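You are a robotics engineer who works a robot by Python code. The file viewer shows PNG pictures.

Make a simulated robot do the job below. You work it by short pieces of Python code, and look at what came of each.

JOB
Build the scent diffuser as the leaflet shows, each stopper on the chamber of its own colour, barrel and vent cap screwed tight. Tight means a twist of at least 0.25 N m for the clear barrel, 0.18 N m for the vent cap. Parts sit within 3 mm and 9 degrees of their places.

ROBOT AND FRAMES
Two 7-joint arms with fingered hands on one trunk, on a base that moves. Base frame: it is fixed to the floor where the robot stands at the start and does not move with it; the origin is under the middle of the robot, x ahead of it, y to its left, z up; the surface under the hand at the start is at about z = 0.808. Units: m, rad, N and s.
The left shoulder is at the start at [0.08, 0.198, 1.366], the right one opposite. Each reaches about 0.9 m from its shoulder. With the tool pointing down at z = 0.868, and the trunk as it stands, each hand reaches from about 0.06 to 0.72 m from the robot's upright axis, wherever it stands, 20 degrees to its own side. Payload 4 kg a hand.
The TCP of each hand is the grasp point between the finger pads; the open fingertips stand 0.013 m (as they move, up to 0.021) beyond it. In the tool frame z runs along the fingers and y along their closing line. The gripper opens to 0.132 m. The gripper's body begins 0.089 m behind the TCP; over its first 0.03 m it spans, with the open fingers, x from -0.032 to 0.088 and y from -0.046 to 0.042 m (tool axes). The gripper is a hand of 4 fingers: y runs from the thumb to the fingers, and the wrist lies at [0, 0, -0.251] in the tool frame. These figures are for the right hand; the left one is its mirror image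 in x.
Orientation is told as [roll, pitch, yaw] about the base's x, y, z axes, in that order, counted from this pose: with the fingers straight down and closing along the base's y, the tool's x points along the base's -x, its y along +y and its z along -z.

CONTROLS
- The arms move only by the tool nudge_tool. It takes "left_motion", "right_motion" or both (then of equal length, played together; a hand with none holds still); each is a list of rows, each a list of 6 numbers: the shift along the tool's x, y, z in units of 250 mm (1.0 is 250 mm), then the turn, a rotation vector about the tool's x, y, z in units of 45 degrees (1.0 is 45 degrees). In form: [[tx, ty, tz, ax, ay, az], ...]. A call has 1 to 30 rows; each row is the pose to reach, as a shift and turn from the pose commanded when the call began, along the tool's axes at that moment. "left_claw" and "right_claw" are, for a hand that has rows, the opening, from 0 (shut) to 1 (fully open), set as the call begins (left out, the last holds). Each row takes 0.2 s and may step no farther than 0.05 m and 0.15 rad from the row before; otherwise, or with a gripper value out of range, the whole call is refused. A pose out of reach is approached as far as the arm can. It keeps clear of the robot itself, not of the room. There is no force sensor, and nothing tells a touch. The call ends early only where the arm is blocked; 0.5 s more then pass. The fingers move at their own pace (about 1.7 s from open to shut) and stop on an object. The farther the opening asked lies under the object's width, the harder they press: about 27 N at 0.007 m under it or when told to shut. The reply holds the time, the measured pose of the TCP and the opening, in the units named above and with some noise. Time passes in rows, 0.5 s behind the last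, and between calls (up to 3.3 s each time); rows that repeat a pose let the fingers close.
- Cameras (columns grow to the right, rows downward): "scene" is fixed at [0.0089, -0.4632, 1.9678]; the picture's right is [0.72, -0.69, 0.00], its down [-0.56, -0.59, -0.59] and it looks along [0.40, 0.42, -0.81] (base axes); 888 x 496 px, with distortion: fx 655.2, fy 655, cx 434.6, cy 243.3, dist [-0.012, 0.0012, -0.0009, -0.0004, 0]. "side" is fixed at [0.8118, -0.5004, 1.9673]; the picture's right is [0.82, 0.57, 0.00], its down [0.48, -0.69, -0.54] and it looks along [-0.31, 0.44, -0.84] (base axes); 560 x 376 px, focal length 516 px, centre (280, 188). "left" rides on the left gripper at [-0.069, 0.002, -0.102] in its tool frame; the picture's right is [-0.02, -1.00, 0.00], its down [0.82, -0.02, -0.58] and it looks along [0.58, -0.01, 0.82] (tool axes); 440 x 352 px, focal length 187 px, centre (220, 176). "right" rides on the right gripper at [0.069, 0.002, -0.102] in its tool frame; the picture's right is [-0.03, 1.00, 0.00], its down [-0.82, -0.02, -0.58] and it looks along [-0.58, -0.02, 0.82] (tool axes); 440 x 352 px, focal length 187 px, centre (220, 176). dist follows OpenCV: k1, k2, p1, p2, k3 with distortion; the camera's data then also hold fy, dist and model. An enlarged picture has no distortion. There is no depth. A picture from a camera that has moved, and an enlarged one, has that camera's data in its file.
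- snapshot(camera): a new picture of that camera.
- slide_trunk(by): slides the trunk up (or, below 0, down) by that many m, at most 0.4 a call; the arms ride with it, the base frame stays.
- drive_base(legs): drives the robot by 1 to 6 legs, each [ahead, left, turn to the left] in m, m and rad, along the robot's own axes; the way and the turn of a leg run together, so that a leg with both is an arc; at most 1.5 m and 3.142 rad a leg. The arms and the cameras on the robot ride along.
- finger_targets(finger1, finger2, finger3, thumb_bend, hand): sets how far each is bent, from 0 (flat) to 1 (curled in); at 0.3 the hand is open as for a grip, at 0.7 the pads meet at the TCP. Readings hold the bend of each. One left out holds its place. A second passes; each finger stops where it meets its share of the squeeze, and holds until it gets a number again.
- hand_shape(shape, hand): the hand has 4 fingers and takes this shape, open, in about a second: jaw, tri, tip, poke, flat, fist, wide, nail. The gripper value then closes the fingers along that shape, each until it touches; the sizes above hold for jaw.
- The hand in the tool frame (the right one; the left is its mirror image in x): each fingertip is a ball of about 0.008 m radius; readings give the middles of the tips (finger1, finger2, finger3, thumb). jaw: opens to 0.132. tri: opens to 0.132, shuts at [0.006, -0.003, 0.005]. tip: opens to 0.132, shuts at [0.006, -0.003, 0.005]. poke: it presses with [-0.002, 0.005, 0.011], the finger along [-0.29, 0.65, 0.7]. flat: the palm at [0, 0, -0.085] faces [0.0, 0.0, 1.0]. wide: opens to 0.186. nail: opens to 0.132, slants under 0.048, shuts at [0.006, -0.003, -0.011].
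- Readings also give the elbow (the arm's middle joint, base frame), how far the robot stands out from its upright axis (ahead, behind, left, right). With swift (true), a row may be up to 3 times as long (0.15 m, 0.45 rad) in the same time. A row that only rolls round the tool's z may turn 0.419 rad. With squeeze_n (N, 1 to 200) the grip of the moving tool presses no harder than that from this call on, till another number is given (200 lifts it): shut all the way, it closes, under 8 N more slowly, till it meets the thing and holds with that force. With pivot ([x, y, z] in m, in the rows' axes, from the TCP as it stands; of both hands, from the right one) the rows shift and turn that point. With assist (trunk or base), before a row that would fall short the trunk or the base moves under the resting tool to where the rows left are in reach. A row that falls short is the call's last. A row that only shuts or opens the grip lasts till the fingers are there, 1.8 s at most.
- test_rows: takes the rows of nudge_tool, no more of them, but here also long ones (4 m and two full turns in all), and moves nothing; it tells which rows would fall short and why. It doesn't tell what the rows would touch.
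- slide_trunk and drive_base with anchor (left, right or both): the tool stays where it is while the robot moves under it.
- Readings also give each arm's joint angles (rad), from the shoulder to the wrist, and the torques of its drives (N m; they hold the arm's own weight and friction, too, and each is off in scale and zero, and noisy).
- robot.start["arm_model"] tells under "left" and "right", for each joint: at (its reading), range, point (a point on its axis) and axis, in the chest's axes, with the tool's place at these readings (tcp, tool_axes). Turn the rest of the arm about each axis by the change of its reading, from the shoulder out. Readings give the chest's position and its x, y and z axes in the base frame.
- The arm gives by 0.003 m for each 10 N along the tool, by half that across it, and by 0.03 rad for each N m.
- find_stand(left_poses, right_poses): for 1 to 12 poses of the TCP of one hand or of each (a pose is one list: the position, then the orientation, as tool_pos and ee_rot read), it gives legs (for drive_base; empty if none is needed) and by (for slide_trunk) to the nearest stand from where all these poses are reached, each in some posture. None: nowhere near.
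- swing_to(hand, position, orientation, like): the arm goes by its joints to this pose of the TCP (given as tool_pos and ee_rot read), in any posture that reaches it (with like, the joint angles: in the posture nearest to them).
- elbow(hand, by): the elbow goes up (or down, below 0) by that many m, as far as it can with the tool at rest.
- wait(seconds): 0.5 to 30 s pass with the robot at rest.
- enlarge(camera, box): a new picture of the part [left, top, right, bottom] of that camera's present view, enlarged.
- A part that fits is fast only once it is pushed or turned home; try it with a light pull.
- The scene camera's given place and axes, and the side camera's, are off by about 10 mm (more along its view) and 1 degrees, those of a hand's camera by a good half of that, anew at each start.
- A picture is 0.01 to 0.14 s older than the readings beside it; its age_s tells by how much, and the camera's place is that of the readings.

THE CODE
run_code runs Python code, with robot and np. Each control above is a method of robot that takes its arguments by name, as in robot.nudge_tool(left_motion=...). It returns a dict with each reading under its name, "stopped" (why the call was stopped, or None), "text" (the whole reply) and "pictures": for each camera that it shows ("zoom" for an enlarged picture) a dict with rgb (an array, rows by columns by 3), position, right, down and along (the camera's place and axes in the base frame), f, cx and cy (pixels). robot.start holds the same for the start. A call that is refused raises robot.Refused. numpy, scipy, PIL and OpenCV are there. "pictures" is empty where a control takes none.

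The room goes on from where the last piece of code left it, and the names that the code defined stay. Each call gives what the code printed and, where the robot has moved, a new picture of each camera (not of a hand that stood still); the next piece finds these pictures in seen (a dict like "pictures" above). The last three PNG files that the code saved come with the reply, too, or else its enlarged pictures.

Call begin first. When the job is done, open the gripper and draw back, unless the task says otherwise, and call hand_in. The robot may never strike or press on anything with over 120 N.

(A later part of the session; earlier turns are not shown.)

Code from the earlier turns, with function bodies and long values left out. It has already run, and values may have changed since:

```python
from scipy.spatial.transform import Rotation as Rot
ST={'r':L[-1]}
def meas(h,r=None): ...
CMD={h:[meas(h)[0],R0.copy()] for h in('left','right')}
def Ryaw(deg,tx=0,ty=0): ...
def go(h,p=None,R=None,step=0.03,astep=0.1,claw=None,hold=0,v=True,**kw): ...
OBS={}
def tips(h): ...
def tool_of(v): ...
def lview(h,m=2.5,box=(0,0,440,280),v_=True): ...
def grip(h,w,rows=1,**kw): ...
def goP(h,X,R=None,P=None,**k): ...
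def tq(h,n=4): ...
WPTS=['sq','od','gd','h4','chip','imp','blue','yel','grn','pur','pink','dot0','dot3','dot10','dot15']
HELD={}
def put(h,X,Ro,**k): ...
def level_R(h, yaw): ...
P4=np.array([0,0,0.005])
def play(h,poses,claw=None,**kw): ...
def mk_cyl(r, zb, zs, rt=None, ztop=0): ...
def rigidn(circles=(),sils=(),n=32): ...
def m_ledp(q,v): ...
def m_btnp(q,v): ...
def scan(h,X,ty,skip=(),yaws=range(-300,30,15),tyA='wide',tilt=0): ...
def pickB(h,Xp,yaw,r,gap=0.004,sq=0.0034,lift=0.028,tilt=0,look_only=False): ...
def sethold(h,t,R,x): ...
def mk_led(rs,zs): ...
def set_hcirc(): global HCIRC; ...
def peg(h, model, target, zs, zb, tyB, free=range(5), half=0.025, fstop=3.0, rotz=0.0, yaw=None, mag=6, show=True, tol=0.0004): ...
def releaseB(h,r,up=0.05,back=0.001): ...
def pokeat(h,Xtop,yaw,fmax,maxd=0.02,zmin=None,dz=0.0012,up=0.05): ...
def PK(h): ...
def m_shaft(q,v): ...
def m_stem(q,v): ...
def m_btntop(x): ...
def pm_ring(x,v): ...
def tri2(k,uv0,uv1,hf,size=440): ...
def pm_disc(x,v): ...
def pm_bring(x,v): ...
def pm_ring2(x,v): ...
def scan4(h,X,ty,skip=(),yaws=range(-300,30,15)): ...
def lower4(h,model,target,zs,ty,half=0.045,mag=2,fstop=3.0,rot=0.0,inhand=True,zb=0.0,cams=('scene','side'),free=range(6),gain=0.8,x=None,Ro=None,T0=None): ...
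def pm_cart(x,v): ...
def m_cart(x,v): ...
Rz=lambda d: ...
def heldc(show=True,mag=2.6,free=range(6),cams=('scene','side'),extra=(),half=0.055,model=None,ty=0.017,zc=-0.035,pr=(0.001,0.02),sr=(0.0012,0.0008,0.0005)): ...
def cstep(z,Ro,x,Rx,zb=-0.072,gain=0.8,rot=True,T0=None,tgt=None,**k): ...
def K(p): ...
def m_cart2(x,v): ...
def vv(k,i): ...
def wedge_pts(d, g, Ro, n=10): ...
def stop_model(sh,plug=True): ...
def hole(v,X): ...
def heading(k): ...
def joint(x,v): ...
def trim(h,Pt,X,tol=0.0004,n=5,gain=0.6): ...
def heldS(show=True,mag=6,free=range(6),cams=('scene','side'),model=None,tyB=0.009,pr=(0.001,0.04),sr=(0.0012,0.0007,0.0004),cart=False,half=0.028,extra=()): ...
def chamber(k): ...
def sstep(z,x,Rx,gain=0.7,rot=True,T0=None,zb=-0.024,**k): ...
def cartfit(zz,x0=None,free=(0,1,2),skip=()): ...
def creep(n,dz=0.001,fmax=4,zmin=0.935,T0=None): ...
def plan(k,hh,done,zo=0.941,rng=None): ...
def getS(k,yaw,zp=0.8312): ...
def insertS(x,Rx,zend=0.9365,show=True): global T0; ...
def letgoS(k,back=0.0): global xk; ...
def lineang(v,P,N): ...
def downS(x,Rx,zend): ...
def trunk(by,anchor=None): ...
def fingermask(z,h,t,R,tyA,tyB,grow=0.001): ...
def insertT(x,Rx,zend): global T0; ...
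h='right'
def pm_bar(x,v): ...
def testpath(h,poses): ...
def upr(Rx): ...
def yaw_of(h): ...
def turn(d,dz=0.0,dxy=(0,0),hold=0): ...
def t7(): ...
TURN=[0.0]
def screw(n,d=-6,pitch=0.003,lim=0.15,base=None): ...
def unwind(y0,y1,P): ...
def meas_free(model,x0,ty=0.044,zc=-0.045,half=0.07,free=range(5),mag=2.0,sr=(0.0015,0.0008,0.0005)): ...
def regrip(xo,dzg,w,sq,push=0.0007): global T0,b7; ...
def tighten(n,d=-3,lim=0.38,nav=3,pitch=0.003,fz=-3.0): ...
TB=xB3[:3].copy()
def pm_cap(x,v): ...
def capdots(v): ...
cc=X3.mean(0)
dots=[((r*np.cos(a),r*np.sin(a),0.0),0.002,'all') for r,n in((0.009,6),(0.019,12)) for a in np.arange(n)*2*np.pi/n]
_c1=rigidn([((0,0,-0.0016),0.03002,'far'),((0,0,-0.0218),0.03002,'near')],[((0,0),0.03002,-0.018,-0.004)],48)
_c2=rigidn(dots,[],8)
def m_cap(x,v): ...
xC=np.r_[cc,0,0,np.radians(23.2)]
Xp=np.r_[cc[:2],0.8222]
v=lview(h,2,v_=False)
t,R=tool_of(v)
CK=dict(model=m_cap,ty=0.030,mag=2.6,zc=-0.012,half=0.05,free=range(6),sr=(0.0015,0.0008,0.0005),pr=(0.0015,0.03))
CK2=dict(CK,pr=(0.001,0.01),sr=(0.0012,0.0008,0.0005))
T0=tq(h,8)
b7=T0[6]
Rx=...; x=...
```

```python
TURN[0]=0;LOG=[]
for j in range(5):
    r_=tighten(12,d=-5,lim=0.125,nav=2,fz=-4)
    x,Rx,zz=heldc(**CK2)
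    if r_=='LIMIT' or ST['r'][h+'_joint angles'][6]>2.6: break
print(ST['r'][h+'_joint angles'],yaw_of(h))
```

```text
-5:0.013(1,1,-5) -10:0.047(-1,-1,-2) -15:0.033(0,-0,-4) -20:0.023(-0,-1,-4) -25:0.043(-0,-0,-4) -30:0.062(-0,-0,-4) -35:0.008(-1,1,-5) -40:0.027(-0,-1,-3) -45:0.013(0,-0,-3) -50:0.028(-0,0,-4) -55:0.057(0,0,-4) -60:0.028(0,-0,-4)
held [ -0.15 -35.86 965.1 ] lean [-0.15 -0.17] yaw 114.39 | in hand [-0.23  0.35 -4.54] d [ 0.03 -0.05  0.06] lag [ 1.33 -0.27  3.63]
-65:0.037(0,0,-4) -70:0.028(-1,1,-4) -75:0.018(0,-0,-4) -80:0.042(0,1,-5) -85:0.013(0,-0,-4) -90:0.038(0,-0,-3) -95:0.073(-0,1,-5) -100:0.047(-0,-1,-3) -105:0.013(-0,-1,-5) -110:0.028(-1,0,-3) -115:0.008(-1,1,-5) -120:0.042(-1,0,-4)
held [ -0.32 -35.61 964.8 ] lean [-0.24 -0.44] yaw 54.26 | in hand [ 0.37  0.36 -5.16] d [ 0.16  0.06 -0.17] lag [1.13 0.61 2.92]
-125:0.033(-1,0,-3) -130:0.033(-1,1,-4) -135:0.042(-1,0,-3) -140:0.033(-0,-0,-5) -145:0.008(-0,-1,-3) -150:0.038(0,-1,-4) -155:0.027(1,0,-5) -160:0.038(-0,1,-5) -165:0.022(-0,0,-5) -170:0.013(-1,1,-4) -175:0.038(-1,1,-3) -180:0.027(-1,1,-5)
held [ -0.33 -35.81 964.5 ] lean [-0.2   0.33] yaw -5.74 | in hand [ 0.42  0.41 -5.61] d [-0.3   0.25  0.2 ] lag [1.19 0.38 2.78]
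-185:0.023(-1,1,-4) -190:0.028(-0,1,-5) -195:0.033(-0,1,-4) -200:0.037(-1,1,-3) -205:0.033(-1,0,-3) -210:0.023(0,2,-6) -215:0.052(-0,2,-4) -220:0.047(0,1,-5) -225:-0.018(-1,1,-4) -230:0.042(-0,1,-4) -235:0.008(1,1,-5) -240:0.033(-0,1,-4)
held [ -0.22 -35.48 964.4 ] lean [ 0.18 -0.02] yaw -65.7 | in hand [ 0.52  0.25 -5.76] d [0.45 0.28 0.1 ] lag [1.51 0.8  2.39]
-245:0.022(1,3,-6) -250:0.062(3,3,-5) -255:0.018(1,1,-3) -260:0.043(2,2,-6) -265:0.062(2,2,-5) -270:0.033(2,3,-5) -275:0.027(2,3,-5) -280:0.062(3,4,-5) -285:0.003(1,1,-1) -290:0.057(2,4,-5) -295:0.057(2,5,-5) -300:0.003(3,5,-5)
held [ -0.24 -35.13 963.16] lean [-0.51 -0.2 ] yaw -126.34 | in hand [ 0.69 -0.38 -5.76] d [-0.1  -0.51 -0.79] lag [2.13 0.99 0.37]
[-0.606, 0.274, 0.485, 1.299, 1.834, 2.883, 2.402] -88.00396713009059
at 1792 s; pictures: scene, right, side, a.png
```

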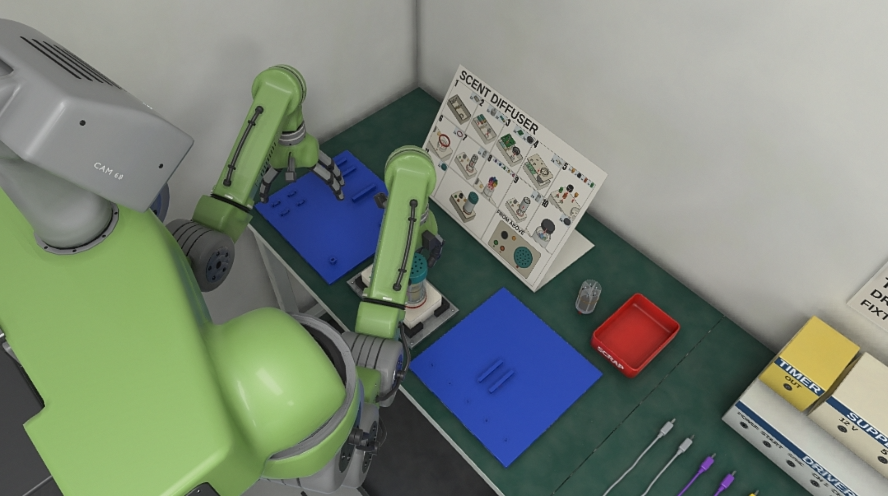

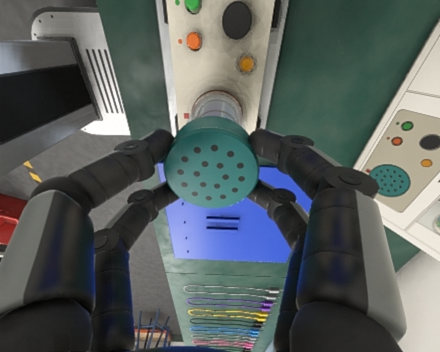

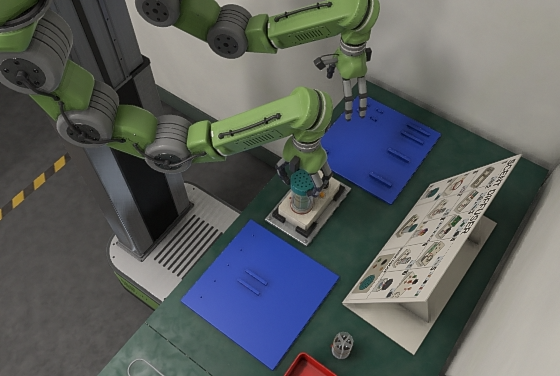

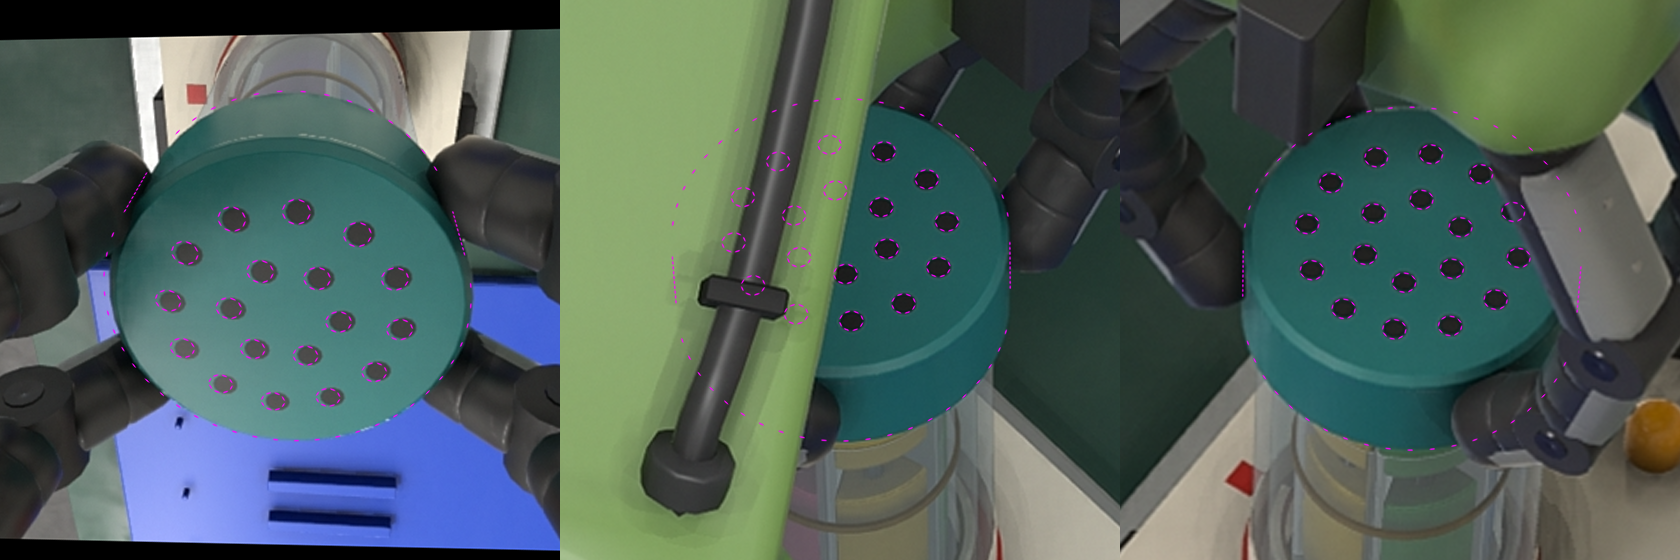

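```python
grip(h,0.078,rows=5)
unwind(-88,212,CMD[h][0]+[0,0,0.001])
def capyaw0(): return np.radians(-126.3)
xC2,t,R=meas_free(m_cap,np.r_[TB[:2],0.9633,0,0,np.radians(-126.3)],ty=0.047,zc=-0.012,half=0.05,mag=2.6,free=range(6))
def regripC(xo):
    global LOG
    regrip(xo,-0.0095,0.037,20,push=0.0025);Pt,Rt=HELD[h];HELD[h]=(Pt,Rt@Rot.from_rotvec(xo[3:6]).as_matrix());LOG=[]
regripC(xC2)
for j in range(4):
    r_=tighten(12,d=-5,lim=0.125,nav=2,fz=-4)
    x,Rx,zz=heldc(**CK2)
    if r_=='LIMIT': break
print(ST['r'][h+'_joint angles'],yaw_of(h))
```

```text
tips [[18.6, 46.4, 4.8], [-18.4, 46.6, 4.4], [-18.3, -46.7, 4.5], [17.9, -47.3, 5.3]] w 0.0766
right p [0.4684 0.073  0.9586] err mm [2.5 1.  0.6] rot err mrad [-3.  1. -7.] w 0.0766 q [-0.61 -0.04  1.33  0.5   2.34  2.24 -2.32]
all [468.37  73.01 962.87] [-0.27 -0.17] fixed [467.62  73.57 963.08] [0.01 0.07] tool lag [2.27 0.56 0.15]
 trim [0.18 0.37 0.18]
tips [[17.6, 29.1, 4.4], [-18.5, 28.4, 3.9], [-18.4, -29.2, 3.4], [19.3, -29.3, 3.4]] w 0.045
in hand [ 0.35 -0.32 -5.24] b7 -0.24
after grip [ 1.   0.8 -2.1] 0.042
-305:0.025(-0,-1,-2) -310:0.030(1,-1,-2) -315:0.030(1,1,-4) -320:0.040(0,0,-2) -325:0.045(0,0,-4) -330:0.025(0,-0,-4) -335:0.015(0,-0,-4) -340:0.020(0,-0,-4) -345:0.030(0,-0,-4) -350:0.010(-1,-1,-3) -355:0.045(0,0,-4) -360:0.025(1,-0,-5)
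held [ -0.01 -35.71 962.26] lean [-0.22  1.22] yaw 174.17 | in hand [ 0.27 -0.38 -5.91] d [-1.21 -0.01  0.11] lag [1.97 0.54 2.6 ]
-365:0.050(0,-1,-3) -370:0.000(0,-0,-4) -375:0.030(1,1,-5) -380:0.055(0,-0,-3) -385:0.035(-0,-0,-5) -390:0.020(0,-0,-4) -395:0.060(-0,-0,-3) -400:0.025(0,-0,-4) -405:0.045(1,-0,-5) -410:0.055(0,-0,-4) -415:0.040(-0,0,-5) -420:0.050(0,-0,-3)
held [ -0.06 -35.84 961.7 ] lean [-0.55  0.6 ] yaw 113.96 | in hand [ 0.1  -0.11 -5.69] d [ 0.05 -1.47 -0.67] lag [2.18 0.24 2.69]
-425:0.030(0,-0,-5) -430:0.040(1,0,-4) -435:0.015(-1,1,-5) -440:0.010(0,-0,-3) -445:0.030(-0,-1,-3) -450:0.030(-0,1,-5) -455:-0.015(-0,-1,-3) -460:0.010(0,0,-3) -465:0.035(-0,1,-5) -470:0.030(-0,1,-5) -475:0.045(-1,1,-4) -480:0.035(-0,1,-3)
held [ -0.25 -35.92 961.64] lean [-0.03  0.17] yaw 53.63 | in hand [ 0.63 -0.12 -6.26] d [ 0.59  0.   -0.02] lag [2.45 0.44 2.33]
-485:0.045(0,0,-4) -490:0.010(0,1,-5) -495:0.020(0,-0,-4) -500:0.020(0,0,-4) -505:0.025(1,1,-4) -510:0.025(1,0,-5) -515:0.030(-1,1,-4) -520:0.035(1,1,-4) -525:0.050(1,0,-4) -530:0.060(1,0,-4) -535:0.055(1,1,-5) -540:0.015(1,1,-4)
held [ -0.25 -36.06 961.06] lean [-0.13 -0.02] yaw -6.19 | in hand [ 0.29 -0.03 -5.86] d [-0.06  0.05  0.02] lag [2.1  0.39 2.26]
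[-0.611, 0.213, 0.592, 1.229, 1.944, 2.749, 1.477] -28.00000000000027
at 1879 s; pictures: scene, right, side, a.png
```

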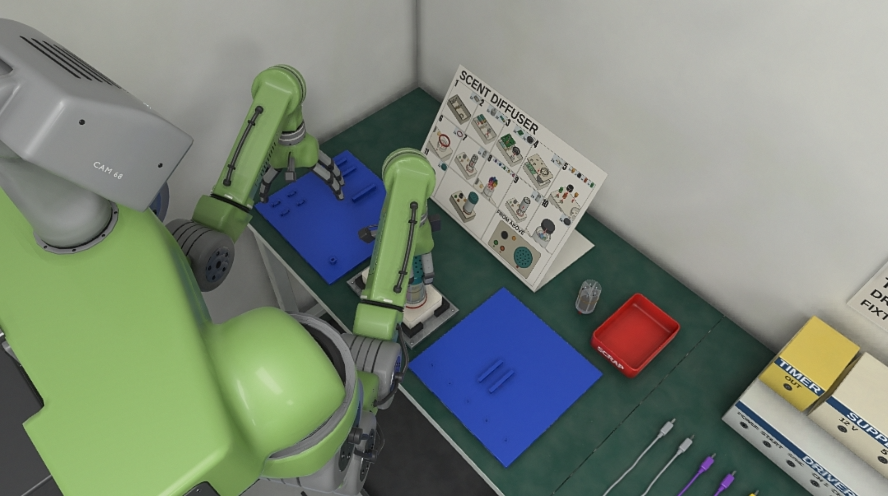

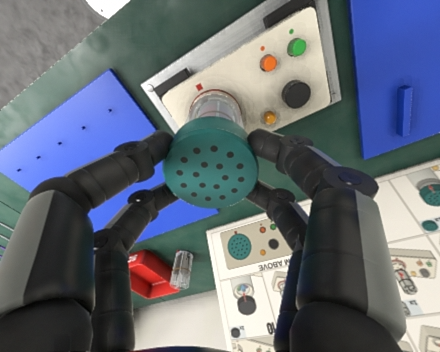

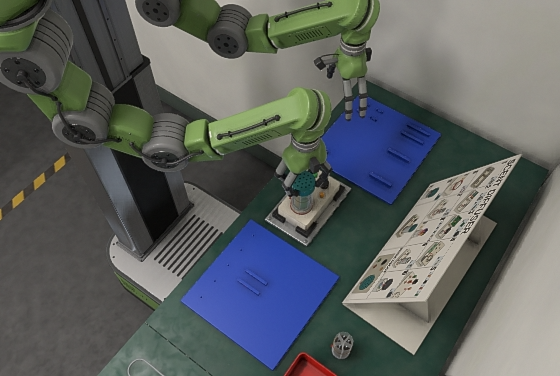

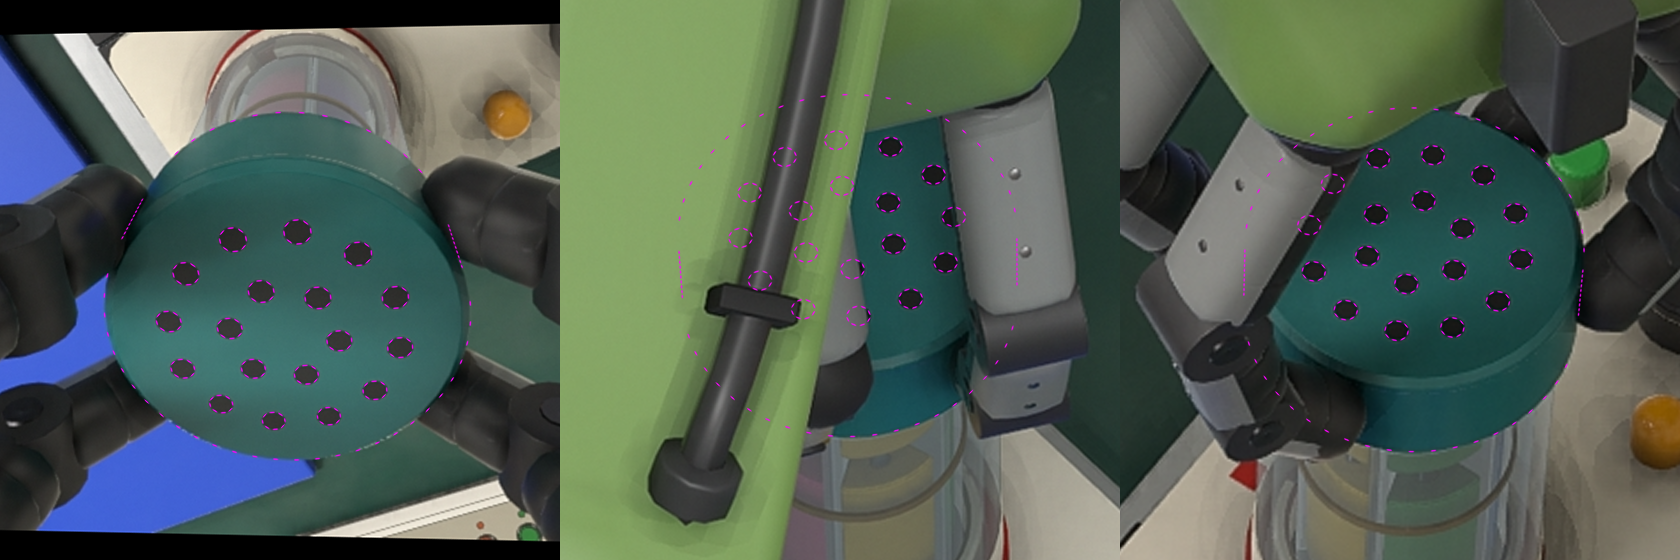

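```python
go(h,CMD[h][0]+[0,0,0.001],hold=1,v=False)
grip(h,0.078,rows=5)
unwind(-28,212,CMD[h][0]+[0,0,0.001])
xC2,t,R=meas_free(m_cap,np.r_[x[:3],0,0,np.radians(-6.2)],ty=0.047,zc=-0.012,half=0.05,mag=2.6,free=range(6))
regripC(xC2)
for j in range(4):
    r_=tighten(14,d=-4,lim=0.115,nav=2,fz=-4)
    x,Rx,zz=heldc(**CK2)
    if r_=='LIMIT': break
print(ST['r'][h+'_joint angles'],yaw_of(h))
```

```text
tips [[17.6, 47.1, 5.5], [-17.8, 48.1, 6.0], [-18.4, -46.3, 5.1], [17.8, -46.4, 4.7]] w 0.077
right p [0.469  0.0732 0.9562] err mm [3.1 0.9 1.3] rot err mrad [-2. -1. -4.] w 0.077 q [-0.61 -0.03  1.28  0.57  2.32  2.27 -2.34]
all [468.02  72.79 960.88] [-0.04 -0.02] fixed [467.74  72.85 961.02] [ 0.08 -0.22] tool lag [ 2.24 -0.07  0.47]
 trim [-0.13  0.62  1.02]
 trim [ 0.41 -0.19  0.02]
 trim [0.12 0.25 0.12]
tips [[18.4, 30.0, 4.0], [-18.3, 29.3, 4.1], [-17.2, -28.9, 3.9], [18.8, -28.7, 4.6]] w 0.0449
in hand [-0.36 -0.13 -4.85] b7 -0.25125000000000003
after grip [-0.1 -0.4 -2.4] 0.046
-544:0.061(0,-0,-3) -548:0.046(-0,-1,-2) -552:0.041(0,-0,-4) -556:0.061(0,-0,-4) -560:0.056(0,-0,-3) -564:0.036(1,1,-5) -568:0.021(0,-1,-3) -572:0.051(-0,-0,-4) -576:0.016(-0,-0,-3) -580:0.051(-0,-1,-4) -584:0.006(0,-1,-4) -588:0.046(1,-0,-4) -592:0.066(0,-0,-4) -596:0.036(0,-0,-4)
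held [  0.34 -35.93 960.09] lean [-0.22 -0.11] yaw -62.17 | in hand [ 0.71  0.32 -6.13] d [ 0.18  0.18 -0.04] lag [1.82 1.24 2.07]
-600:0.041(0,-0,-5) -604:0.031(-0,-1,-3) -608:0.066(0,-1,-4) -612:0.026(-0,-1,-5) -616:0.061(0,-0,-4) -620:0.046(0,-0,-4) -624:0.041(-0,-0,-4) -628:0.041(0,-1,-3) -632:0.041(0,-1,-4) -636:0.056(-0,-1,-4) -640:0.016(-0,-0,-4) -644:0.031(-0,-0,-5) -648:0.066(1,0,-4) -652:0.031(-1,-2,-2)
held [  0.03 -35.9  960.52] lean [ 0.04 -0.31] yaw -118.2 | in hand [ 0.65  0.19 -6.05] d [-0.02  0.22  0.05] lag [1.36 1.21 2.69]
-656:0.046(0,-0,-5) -660:0.036(-1,-2,-4) -664:0.036(0,-0,-5) -668:0.031(-0,-1,-3) -672:0.006(0,-1,-5) -676:0.016(0,-0,-5) -680:0.026(0,-1,-3) -684:0.046(-1,-2,-3) -688:0.056(1,0,-5) -692:0.071(0,-1,-3) -696:0.031(-0,-1,-4) -700:0.086(-0,-0,-5) -704:0.101(0,-0,-5) -708:0.146(0,-1,-3) LIMIT
held [ -0.38 -36.29 959.72] lean [ 0.02 -0.16] yaw -173.43 | in hand [ 0.95  0.32 -6.51] d [-0.07  0.49  0.59] lag [1.27 0.93 1.86]
[-0.611, 0.129, 0.78, 1.073, 2.07, 2.602, 0.344] 43.99999999999941
at 1959 s; pictures: scene, right, side, a.png
```

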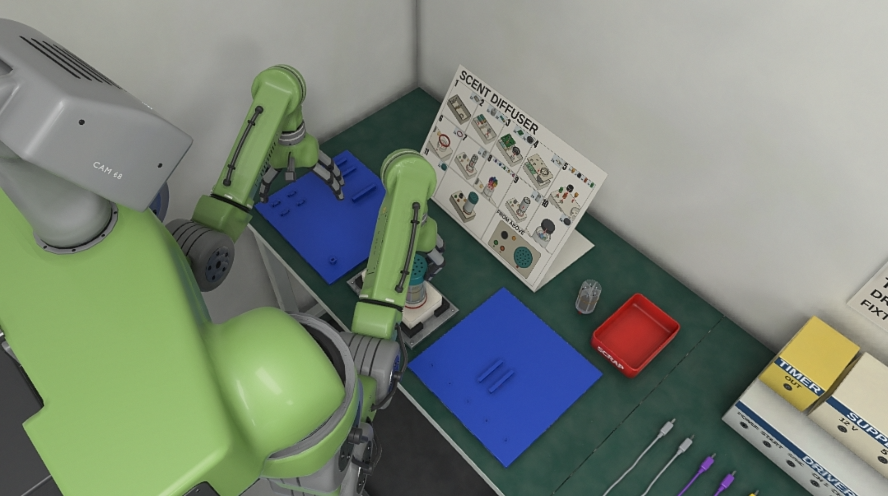

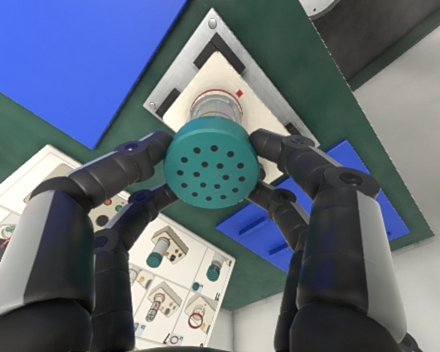

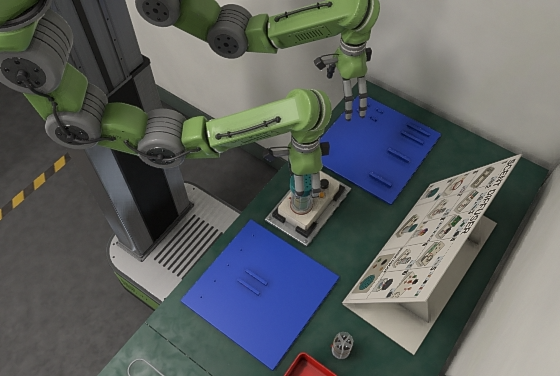

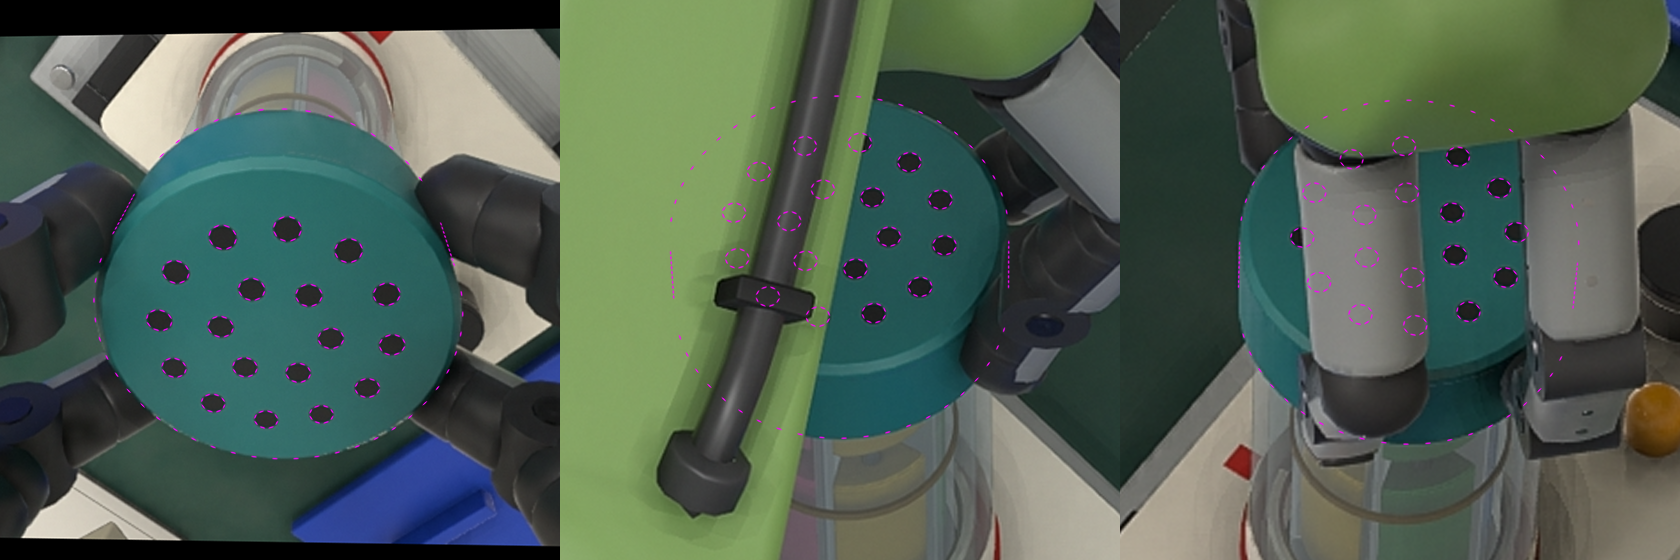

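```python
r_=tighten(14,d=-2,lim=0.295,nav=5,fz=-4)
T=tq(h,10);print('held twist',round(T[6]-b7,3))
x,Rx,zz=heldc(**CK2)
print(np.round(Rot.from_matrix(meas(h)[1]@CMD[h][1].T).as_rotvec()*1e3,1))
```

```text
-710:0.187(0,-1,-3) -712:0.219(-1,-1,-3) -714:0.259(-0,-0,-5) -716:0.271(-1,-1,-5) -718:0.241(-2,-2,-3) -720:0.257(-2,-2,-4) -722:0.271(-2,-3,-4) -724:0.269(-1,-2,-3) -726:0.301(-2,-1,-4) LIMIT
held twist 0.212
held [ -0.63 -36.17 959.52] lean [-0.1   0.24] yaw 168.42 | in hand [ 1.06  0.35 -6.67] d [-0.56  0.   -0.07] lag [1.14 1.08 1.98]
[-1.4 -6.2  1.2]
at 1989 s; pictures: scene, right, side, a.png
```

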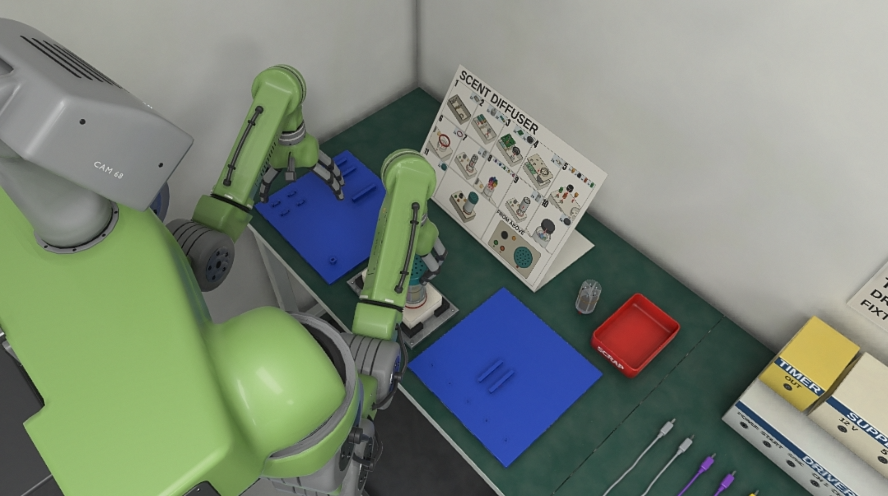

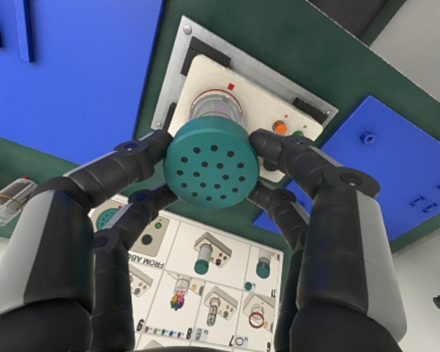

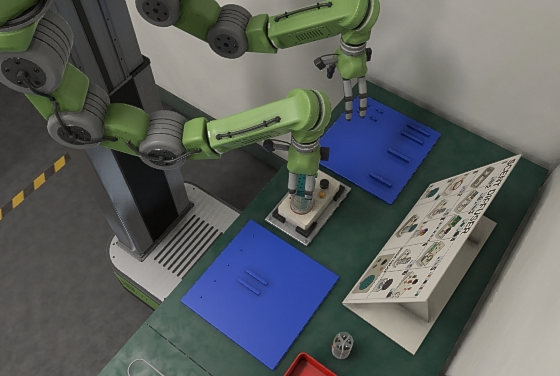

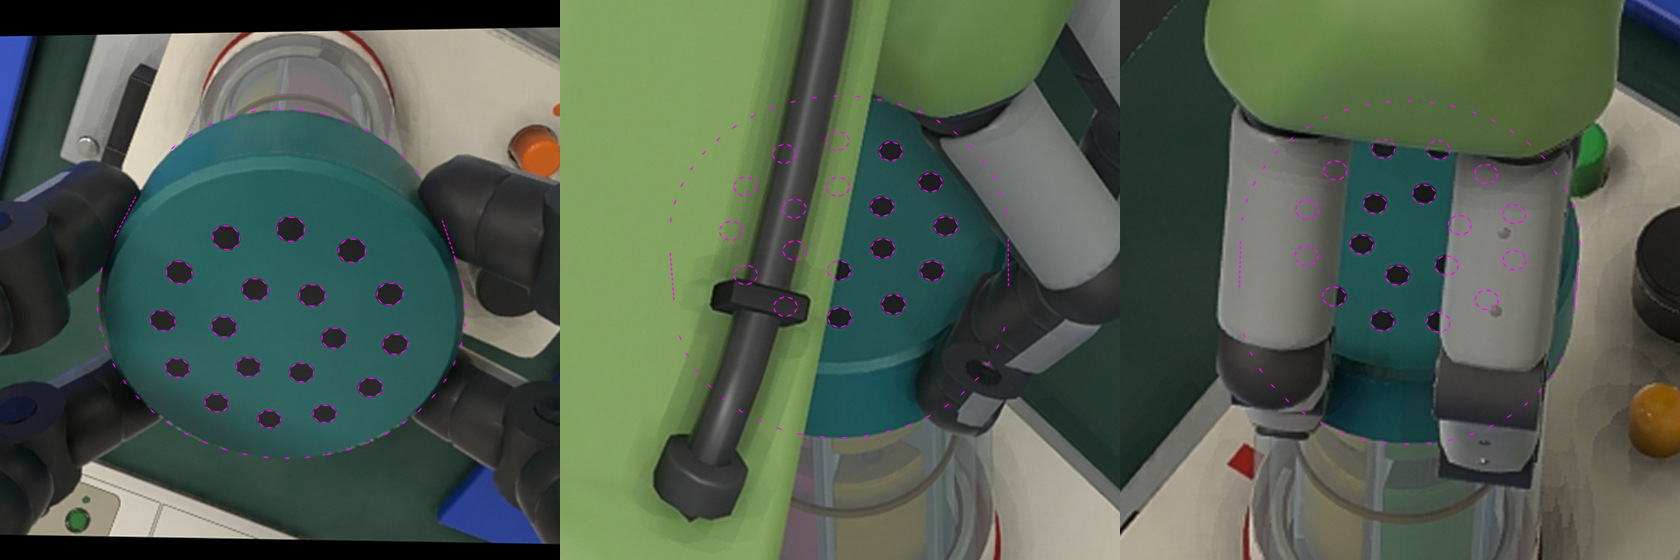

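```python
import inspect
print(h, CMD[h], TURN, b7)
print(tq(h,8)[6]-b7)
```

```text
right [array([0.4673, 0.0717, 0.9509]), array([[-0.8988, -0.4384,  0.    ],
       [-0.4384,  0.8988,  0.    ],
       [-0.    , -0.    , -1.    ]])] [-726] -0.25125000000000003
0.14125000000000004
at 1992 s; pictures: scene, side
```

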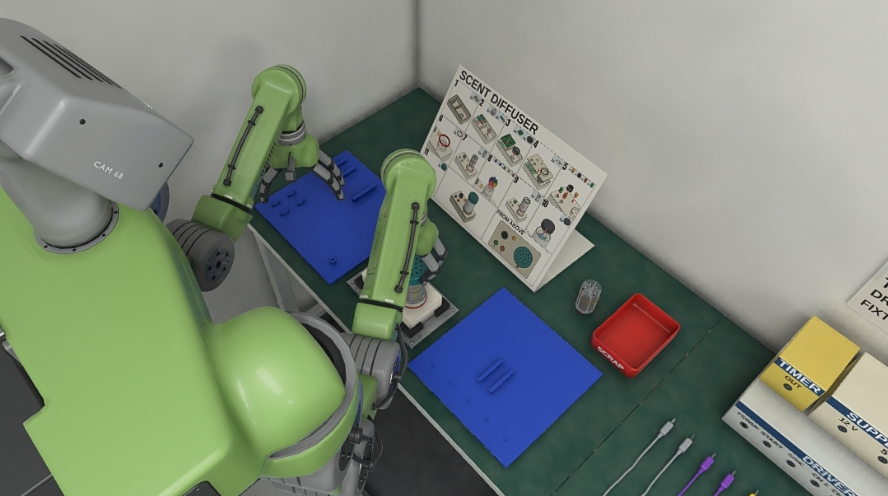

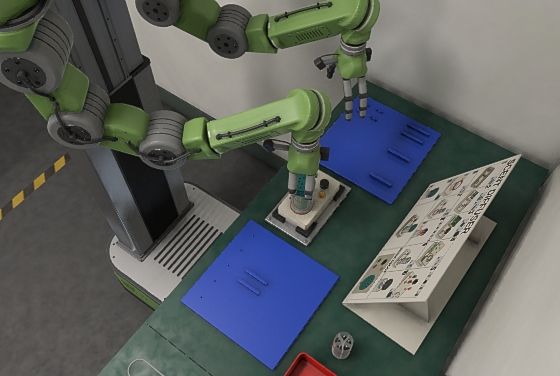

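```python
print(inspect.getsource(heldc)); print(CK2)
print(LOG[-12:])
r=tighten(6,d=-2,lim=0.36,nav=3,fz=-4)
print(ST['r']['right_joint angles'])
print(heldc(**CK2))
```

```text
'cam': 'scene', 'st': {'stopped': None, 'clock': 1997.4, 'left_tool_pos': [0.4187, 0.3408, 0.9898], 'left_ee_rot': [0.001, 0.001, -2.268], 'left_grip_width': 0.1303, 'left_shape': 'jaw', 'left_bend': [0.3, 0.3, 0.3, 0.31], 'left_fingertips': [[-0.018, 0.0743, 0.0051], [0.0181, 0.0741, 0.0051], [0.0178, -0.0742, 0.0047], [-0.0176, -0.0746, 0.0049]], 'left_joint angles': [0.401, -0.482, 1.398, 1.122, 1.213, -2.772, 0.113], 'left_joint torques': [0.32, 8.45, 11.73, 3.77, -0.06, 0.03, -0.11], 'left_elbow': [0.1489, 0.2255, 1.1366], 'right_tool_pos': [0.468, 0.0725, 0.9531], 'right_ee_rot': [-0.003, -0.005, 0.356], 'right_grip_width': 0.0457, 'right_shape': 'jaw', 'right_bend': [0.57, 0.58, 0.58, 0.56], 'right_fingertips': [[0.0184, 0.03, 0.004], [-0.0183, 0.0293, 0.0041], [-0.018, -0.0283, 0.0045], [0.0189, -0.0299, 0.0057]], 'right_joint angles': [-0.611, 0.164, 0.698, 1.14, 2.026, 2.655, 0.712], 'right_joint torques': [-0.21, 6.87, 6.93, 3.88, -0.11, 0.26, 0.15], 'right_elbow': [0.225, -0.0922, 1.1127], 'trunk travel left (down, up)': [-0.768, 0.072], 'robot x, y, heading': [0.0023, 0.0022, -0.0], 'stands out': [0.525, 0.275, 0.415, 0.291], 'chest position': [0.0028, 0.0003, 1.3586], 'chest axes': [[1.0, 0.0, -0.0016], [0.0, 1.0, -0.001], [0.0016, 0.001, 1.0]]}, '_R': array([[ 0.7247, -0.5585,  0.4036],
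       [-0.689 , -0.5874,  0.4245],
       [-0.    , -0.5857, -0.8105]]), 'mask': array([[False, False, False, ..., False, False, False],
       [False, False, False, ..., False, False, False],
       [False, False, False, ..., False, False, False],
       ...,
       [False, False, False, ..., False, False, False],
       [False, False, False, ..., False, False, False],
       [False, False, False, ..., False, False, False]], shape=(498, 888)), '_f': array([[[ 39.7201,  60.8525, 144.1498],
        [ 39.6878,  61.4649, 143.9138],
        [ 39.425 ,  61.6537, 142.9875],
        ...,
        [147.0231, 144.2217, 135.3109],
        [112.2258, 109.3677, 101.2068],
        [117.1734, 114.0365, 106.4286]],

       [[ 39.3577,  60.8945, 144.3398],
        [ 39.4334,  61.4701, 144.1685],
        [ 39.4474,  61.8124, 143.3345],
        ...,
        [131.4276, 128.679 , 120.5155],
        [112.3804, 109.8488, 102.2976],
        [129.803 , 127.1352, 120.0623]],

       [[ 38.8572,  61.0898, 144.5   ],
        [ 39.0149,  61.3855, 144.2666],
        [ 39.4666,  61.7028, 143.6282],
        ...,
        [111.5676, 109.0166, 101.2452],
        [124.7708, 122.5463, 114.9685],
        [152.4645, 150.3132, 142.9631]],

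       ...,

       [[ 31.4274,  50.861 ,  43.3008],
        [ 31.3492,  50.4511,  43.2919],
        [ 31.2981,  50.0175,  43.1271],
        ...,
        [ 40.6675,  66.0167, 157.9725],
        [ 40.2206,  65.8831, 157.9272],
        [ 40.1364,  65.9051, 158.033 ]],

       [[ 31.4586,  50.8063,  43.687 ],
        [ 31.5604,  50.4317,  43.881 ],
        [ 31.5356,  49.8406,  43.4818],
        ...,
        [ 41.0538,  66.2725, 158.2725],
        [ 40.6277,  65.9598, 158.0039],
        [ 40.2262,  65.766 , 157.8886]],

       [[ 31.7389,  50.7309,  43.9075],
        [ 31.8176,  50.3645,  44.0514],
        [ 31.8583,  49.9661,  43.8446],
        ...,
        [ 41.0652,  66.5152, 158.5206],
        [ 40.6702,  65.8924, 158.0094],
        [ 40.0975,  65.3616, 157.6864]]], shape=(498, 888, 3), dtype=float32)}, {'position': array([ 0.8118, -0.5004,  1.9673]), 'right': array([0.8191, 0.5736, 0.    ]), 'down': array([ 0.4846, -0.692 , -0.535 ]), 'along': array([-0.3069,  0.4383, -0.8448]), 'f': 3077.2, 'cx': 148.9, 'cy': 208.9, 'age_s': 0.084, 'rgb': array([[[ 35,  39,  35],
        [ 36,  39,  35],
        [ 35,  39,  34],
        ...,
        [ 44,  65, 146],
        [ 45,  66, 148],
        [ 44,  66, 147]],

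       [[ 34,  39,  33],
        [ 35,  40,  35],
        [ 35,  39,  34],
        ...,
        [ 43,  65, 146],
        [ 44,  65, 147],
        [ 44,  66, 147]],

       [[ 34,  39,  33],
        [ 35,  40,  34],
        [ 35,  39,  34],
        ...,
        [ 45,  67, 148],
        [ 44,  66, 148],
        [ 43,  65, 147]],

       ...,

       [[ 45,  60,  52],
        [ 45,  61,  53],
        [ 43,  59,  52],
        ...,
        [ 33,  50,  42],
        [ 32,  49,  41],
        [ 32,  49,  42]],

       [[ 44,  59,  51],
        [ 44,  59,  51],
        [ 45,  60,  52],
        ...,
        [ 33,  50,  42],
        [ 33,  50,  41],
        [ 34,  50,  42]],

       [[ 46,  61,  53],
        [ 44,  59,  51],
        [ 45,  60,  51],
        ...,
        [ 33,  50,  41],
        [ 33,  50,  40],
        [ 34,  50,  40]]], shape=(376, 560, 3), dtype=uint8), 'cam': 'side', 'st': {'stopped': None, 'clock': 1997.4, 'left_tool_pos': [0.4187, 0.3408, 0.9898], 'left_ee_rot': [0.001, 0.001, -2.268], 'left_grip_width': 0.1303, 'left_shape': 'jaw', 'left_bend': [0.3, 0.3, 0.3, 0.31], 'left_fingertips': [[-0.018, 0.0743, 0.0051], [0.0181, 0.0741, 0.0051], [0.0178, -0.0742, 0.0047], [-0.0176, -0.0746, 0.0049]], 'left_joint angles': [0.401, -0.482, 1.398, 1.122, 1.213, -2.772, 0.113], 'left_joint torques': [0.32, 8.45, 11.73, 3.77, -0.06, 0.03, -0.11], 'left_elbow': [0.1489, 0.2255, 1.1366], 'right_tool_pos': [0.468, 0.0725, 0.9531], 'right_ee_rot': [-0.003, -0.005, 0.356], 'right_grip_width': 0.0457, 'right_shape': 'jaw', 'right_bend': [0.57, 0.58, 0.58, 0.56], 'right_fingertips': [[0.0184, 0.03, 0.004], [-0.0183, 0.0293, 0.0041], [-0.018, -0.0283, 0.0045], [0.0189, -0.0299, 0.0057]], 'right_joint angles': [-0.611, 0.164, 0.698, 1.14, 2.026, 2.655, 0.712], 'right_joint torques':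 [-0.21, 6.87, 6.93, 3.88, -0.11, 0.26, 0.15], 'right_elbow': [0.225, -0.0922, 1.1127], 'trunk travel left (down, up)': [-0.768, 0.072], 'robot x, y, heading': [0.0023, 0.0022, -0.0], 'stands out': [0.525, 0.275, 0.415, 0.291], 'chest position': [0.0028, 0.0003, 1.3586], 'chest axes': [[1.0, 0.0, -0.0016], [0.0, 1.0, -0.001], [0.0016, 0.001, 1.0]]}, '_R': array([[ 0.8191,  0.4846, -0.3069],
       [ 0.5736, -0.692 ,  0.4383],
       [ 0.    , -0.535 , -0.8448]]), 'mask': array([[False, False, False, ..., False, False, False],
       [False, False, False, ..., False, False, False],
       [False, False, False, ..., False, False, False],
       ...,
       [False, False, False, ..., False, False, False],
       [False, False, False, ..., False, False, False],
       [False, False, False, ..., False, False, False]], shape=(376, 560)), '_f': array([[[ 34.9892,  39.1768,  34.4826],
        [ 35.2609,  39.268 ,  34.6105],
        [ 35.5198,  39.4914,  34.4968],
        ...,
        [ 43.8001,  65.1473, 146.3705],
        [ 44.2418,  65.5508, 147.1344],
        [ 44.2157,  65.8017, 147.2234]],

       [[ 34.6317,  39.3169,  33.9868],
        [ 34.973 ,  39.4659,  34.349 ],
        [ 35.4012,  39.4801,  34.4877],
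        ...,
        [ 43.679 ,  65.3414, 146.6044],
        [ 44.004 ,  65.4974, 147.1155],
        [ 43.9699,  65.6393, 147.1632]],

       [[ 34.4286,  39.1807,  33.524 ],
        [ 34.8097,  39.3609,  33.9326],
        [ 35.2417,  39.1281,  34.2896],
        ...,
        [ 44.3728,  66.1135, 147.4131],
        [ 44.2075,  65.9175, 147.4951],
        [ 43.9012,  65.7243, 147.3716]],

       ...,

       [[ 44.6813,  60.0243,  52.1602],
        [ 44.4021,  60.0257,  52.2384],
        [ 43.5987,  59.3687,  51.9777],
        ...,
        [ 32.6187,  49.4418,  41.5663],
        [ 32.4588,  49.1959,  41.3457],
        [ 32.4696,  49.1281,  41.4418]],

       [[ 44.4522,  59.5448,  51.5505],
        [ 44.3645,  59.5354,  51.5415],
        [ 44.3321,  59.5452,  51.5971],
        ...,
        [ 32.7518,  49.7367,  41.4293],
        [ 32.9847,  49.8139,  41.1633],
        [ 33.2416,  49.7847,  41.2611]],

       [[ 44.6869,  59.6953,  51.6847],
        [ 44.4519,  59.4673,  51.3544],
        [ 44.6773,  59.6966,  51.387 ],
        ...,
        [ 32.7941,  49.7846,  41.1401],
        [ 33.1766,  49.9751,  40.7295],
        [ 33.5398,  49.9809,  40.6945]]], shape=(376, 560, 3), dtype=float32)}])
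at 1997 s; pictures: scene, right, side, a.png
```

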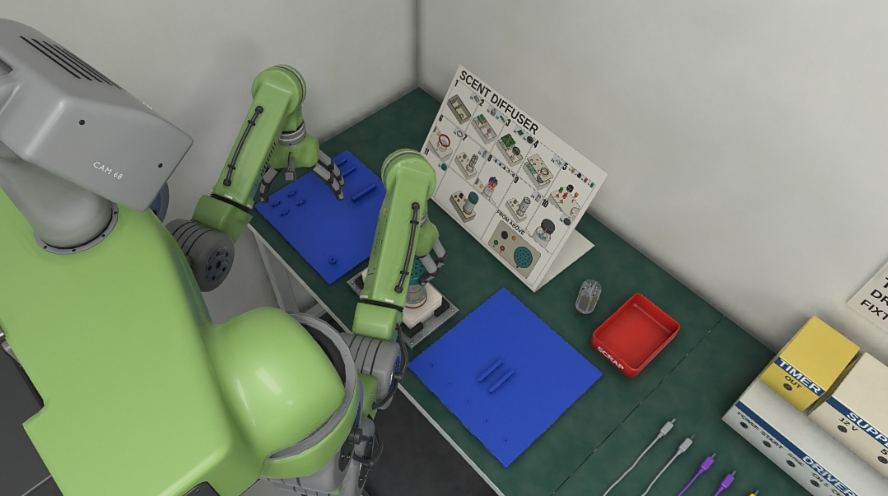

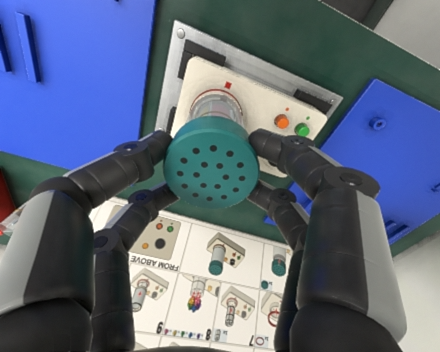

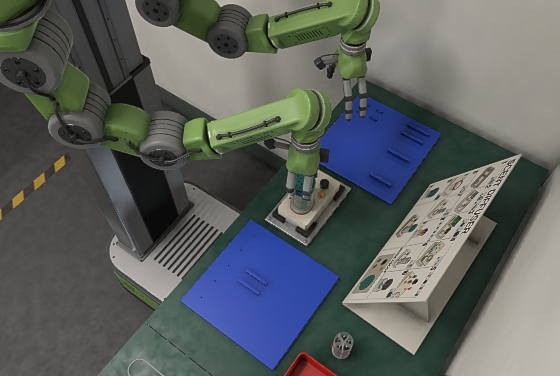

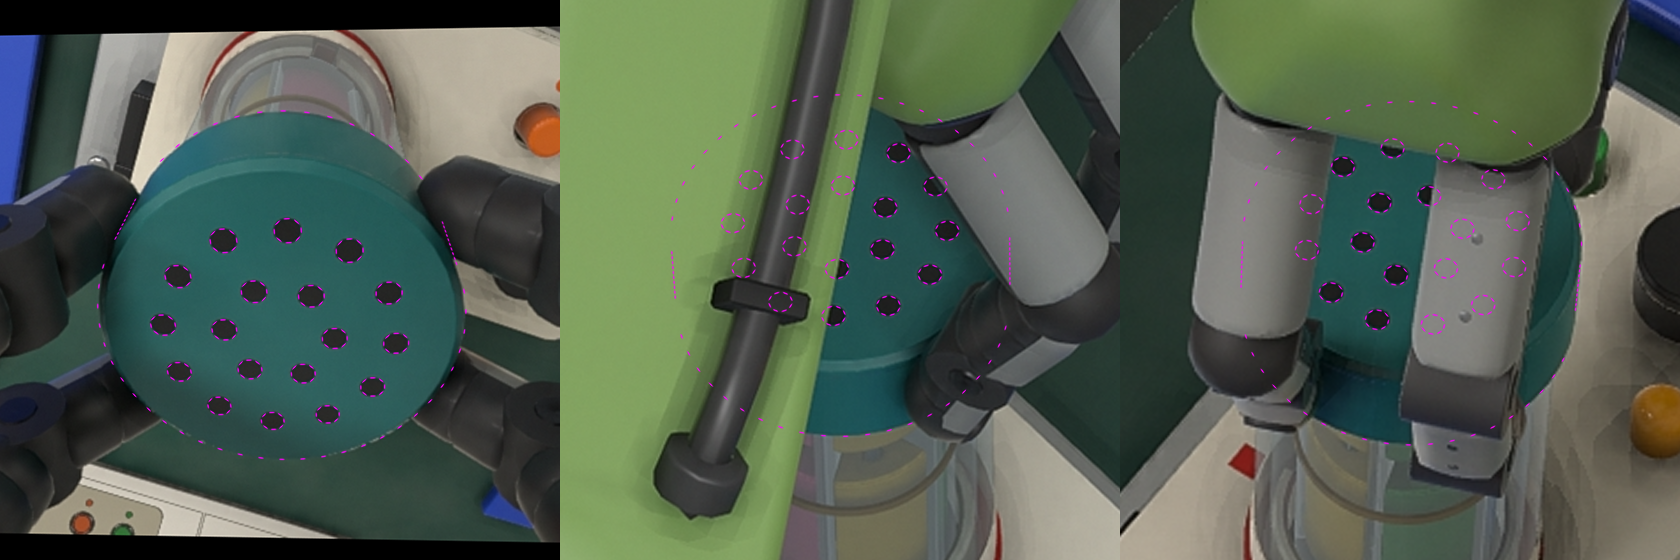

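```python
for l in LOG[-8:]: print(np.round(l,3))
_=heldc(**CK2)
print(tq(h,5)[6]-b7)
```

```text
[-718.       0.241   -1.768   -2.107   -3.051]
[-720.       0.257   -1.753   -2.091   -4.361]
[-722.       0.271   -1.766   -2.665   -4.345]
[-724.       0.269   -0.86    -1.576   -2.925]
[-726.       0.301   -2.059   -0.847   -4.066]
[-728.       0.291   -0.934   -0.539   -2.842]
[-730.       0.348   -1.275   -0.587   -4.388]
[-732.       0.411   -1.186   -0.545   -4.673]
held [ -0.36 -36.14 959.47] lean [-0.04  0.11] yaw 164.39 | in hand [ 0.9  0.4 -6.7] d [ 0.2  -0.05 -0.03] lag [1.28 1.01 2.08]
0.40125
at 1999 s; pictures: scene, side, a.png
```

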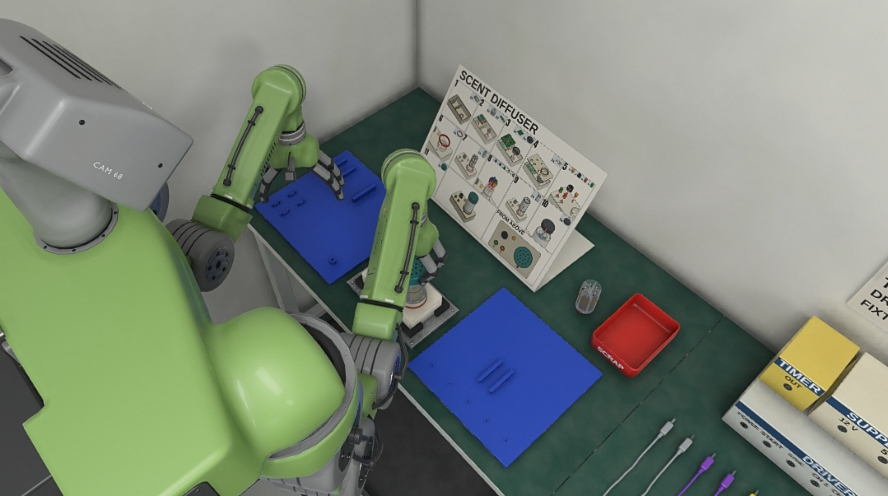

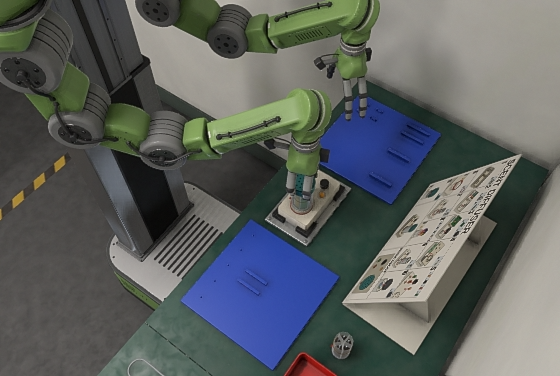

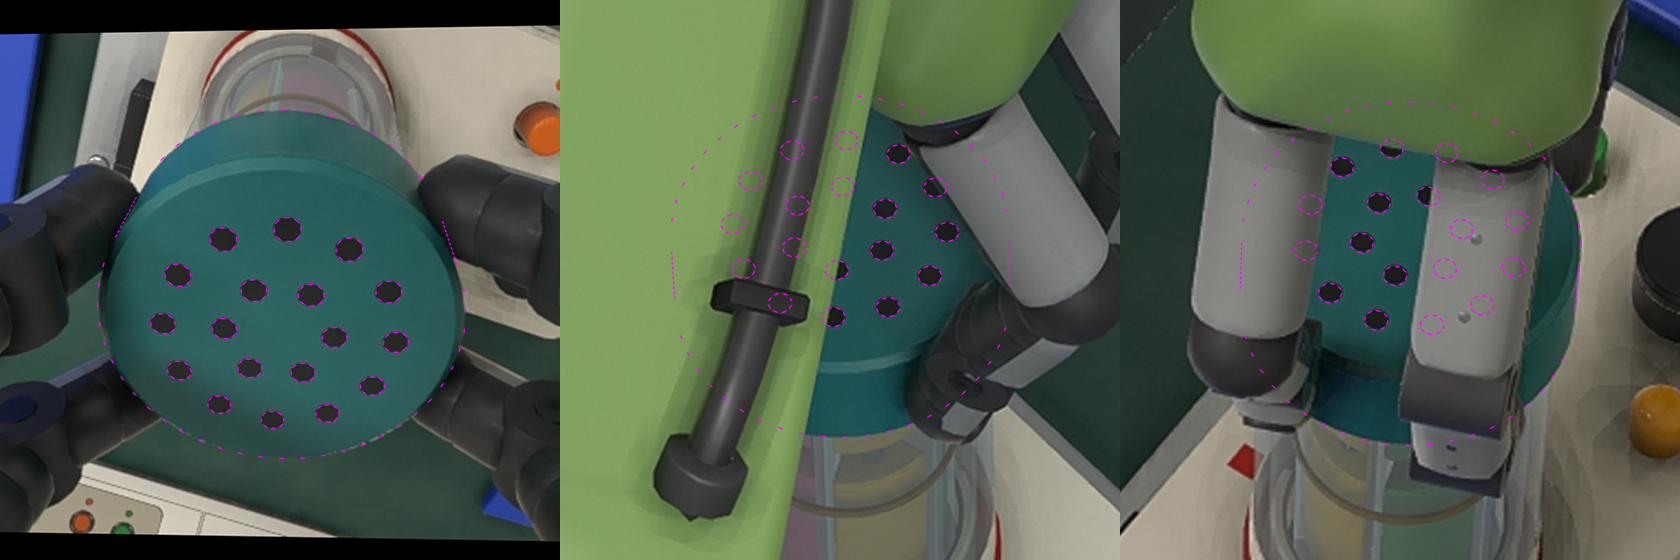

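```python
go(h,CMD[h][0]+[0,0,0.001],v=False)
print('before release',tq(h,4)[6]-b7)
grip('right',0.078,rows=5)
print('zero',tq(h,8)[6]-b7)
go(h,CMD[h][0]+[0,0,0.06],step=0.012)
print('zero',tq(h,6)[6]-b7)
```

```text
before release 0.34875
tips [[17.8, 47.0, 5.1], [-17.9, 47.5, 6.0], [-17.6, -46.7, 6.0], [18.1, -47.8, 5.8]] w 0.079
zero -0.004999999999999949
right p [0.4687 0.0733 1.0118] err mm [1.4 1.7 0.1] rot err mrad [-2. -4. -5.] w 0.079 q [-0.61  0.1   1.02  0.95  1.83  2.87  0.53]
zero 0.01791666666666672
at 2011 s; pictures: scene, right, side
```

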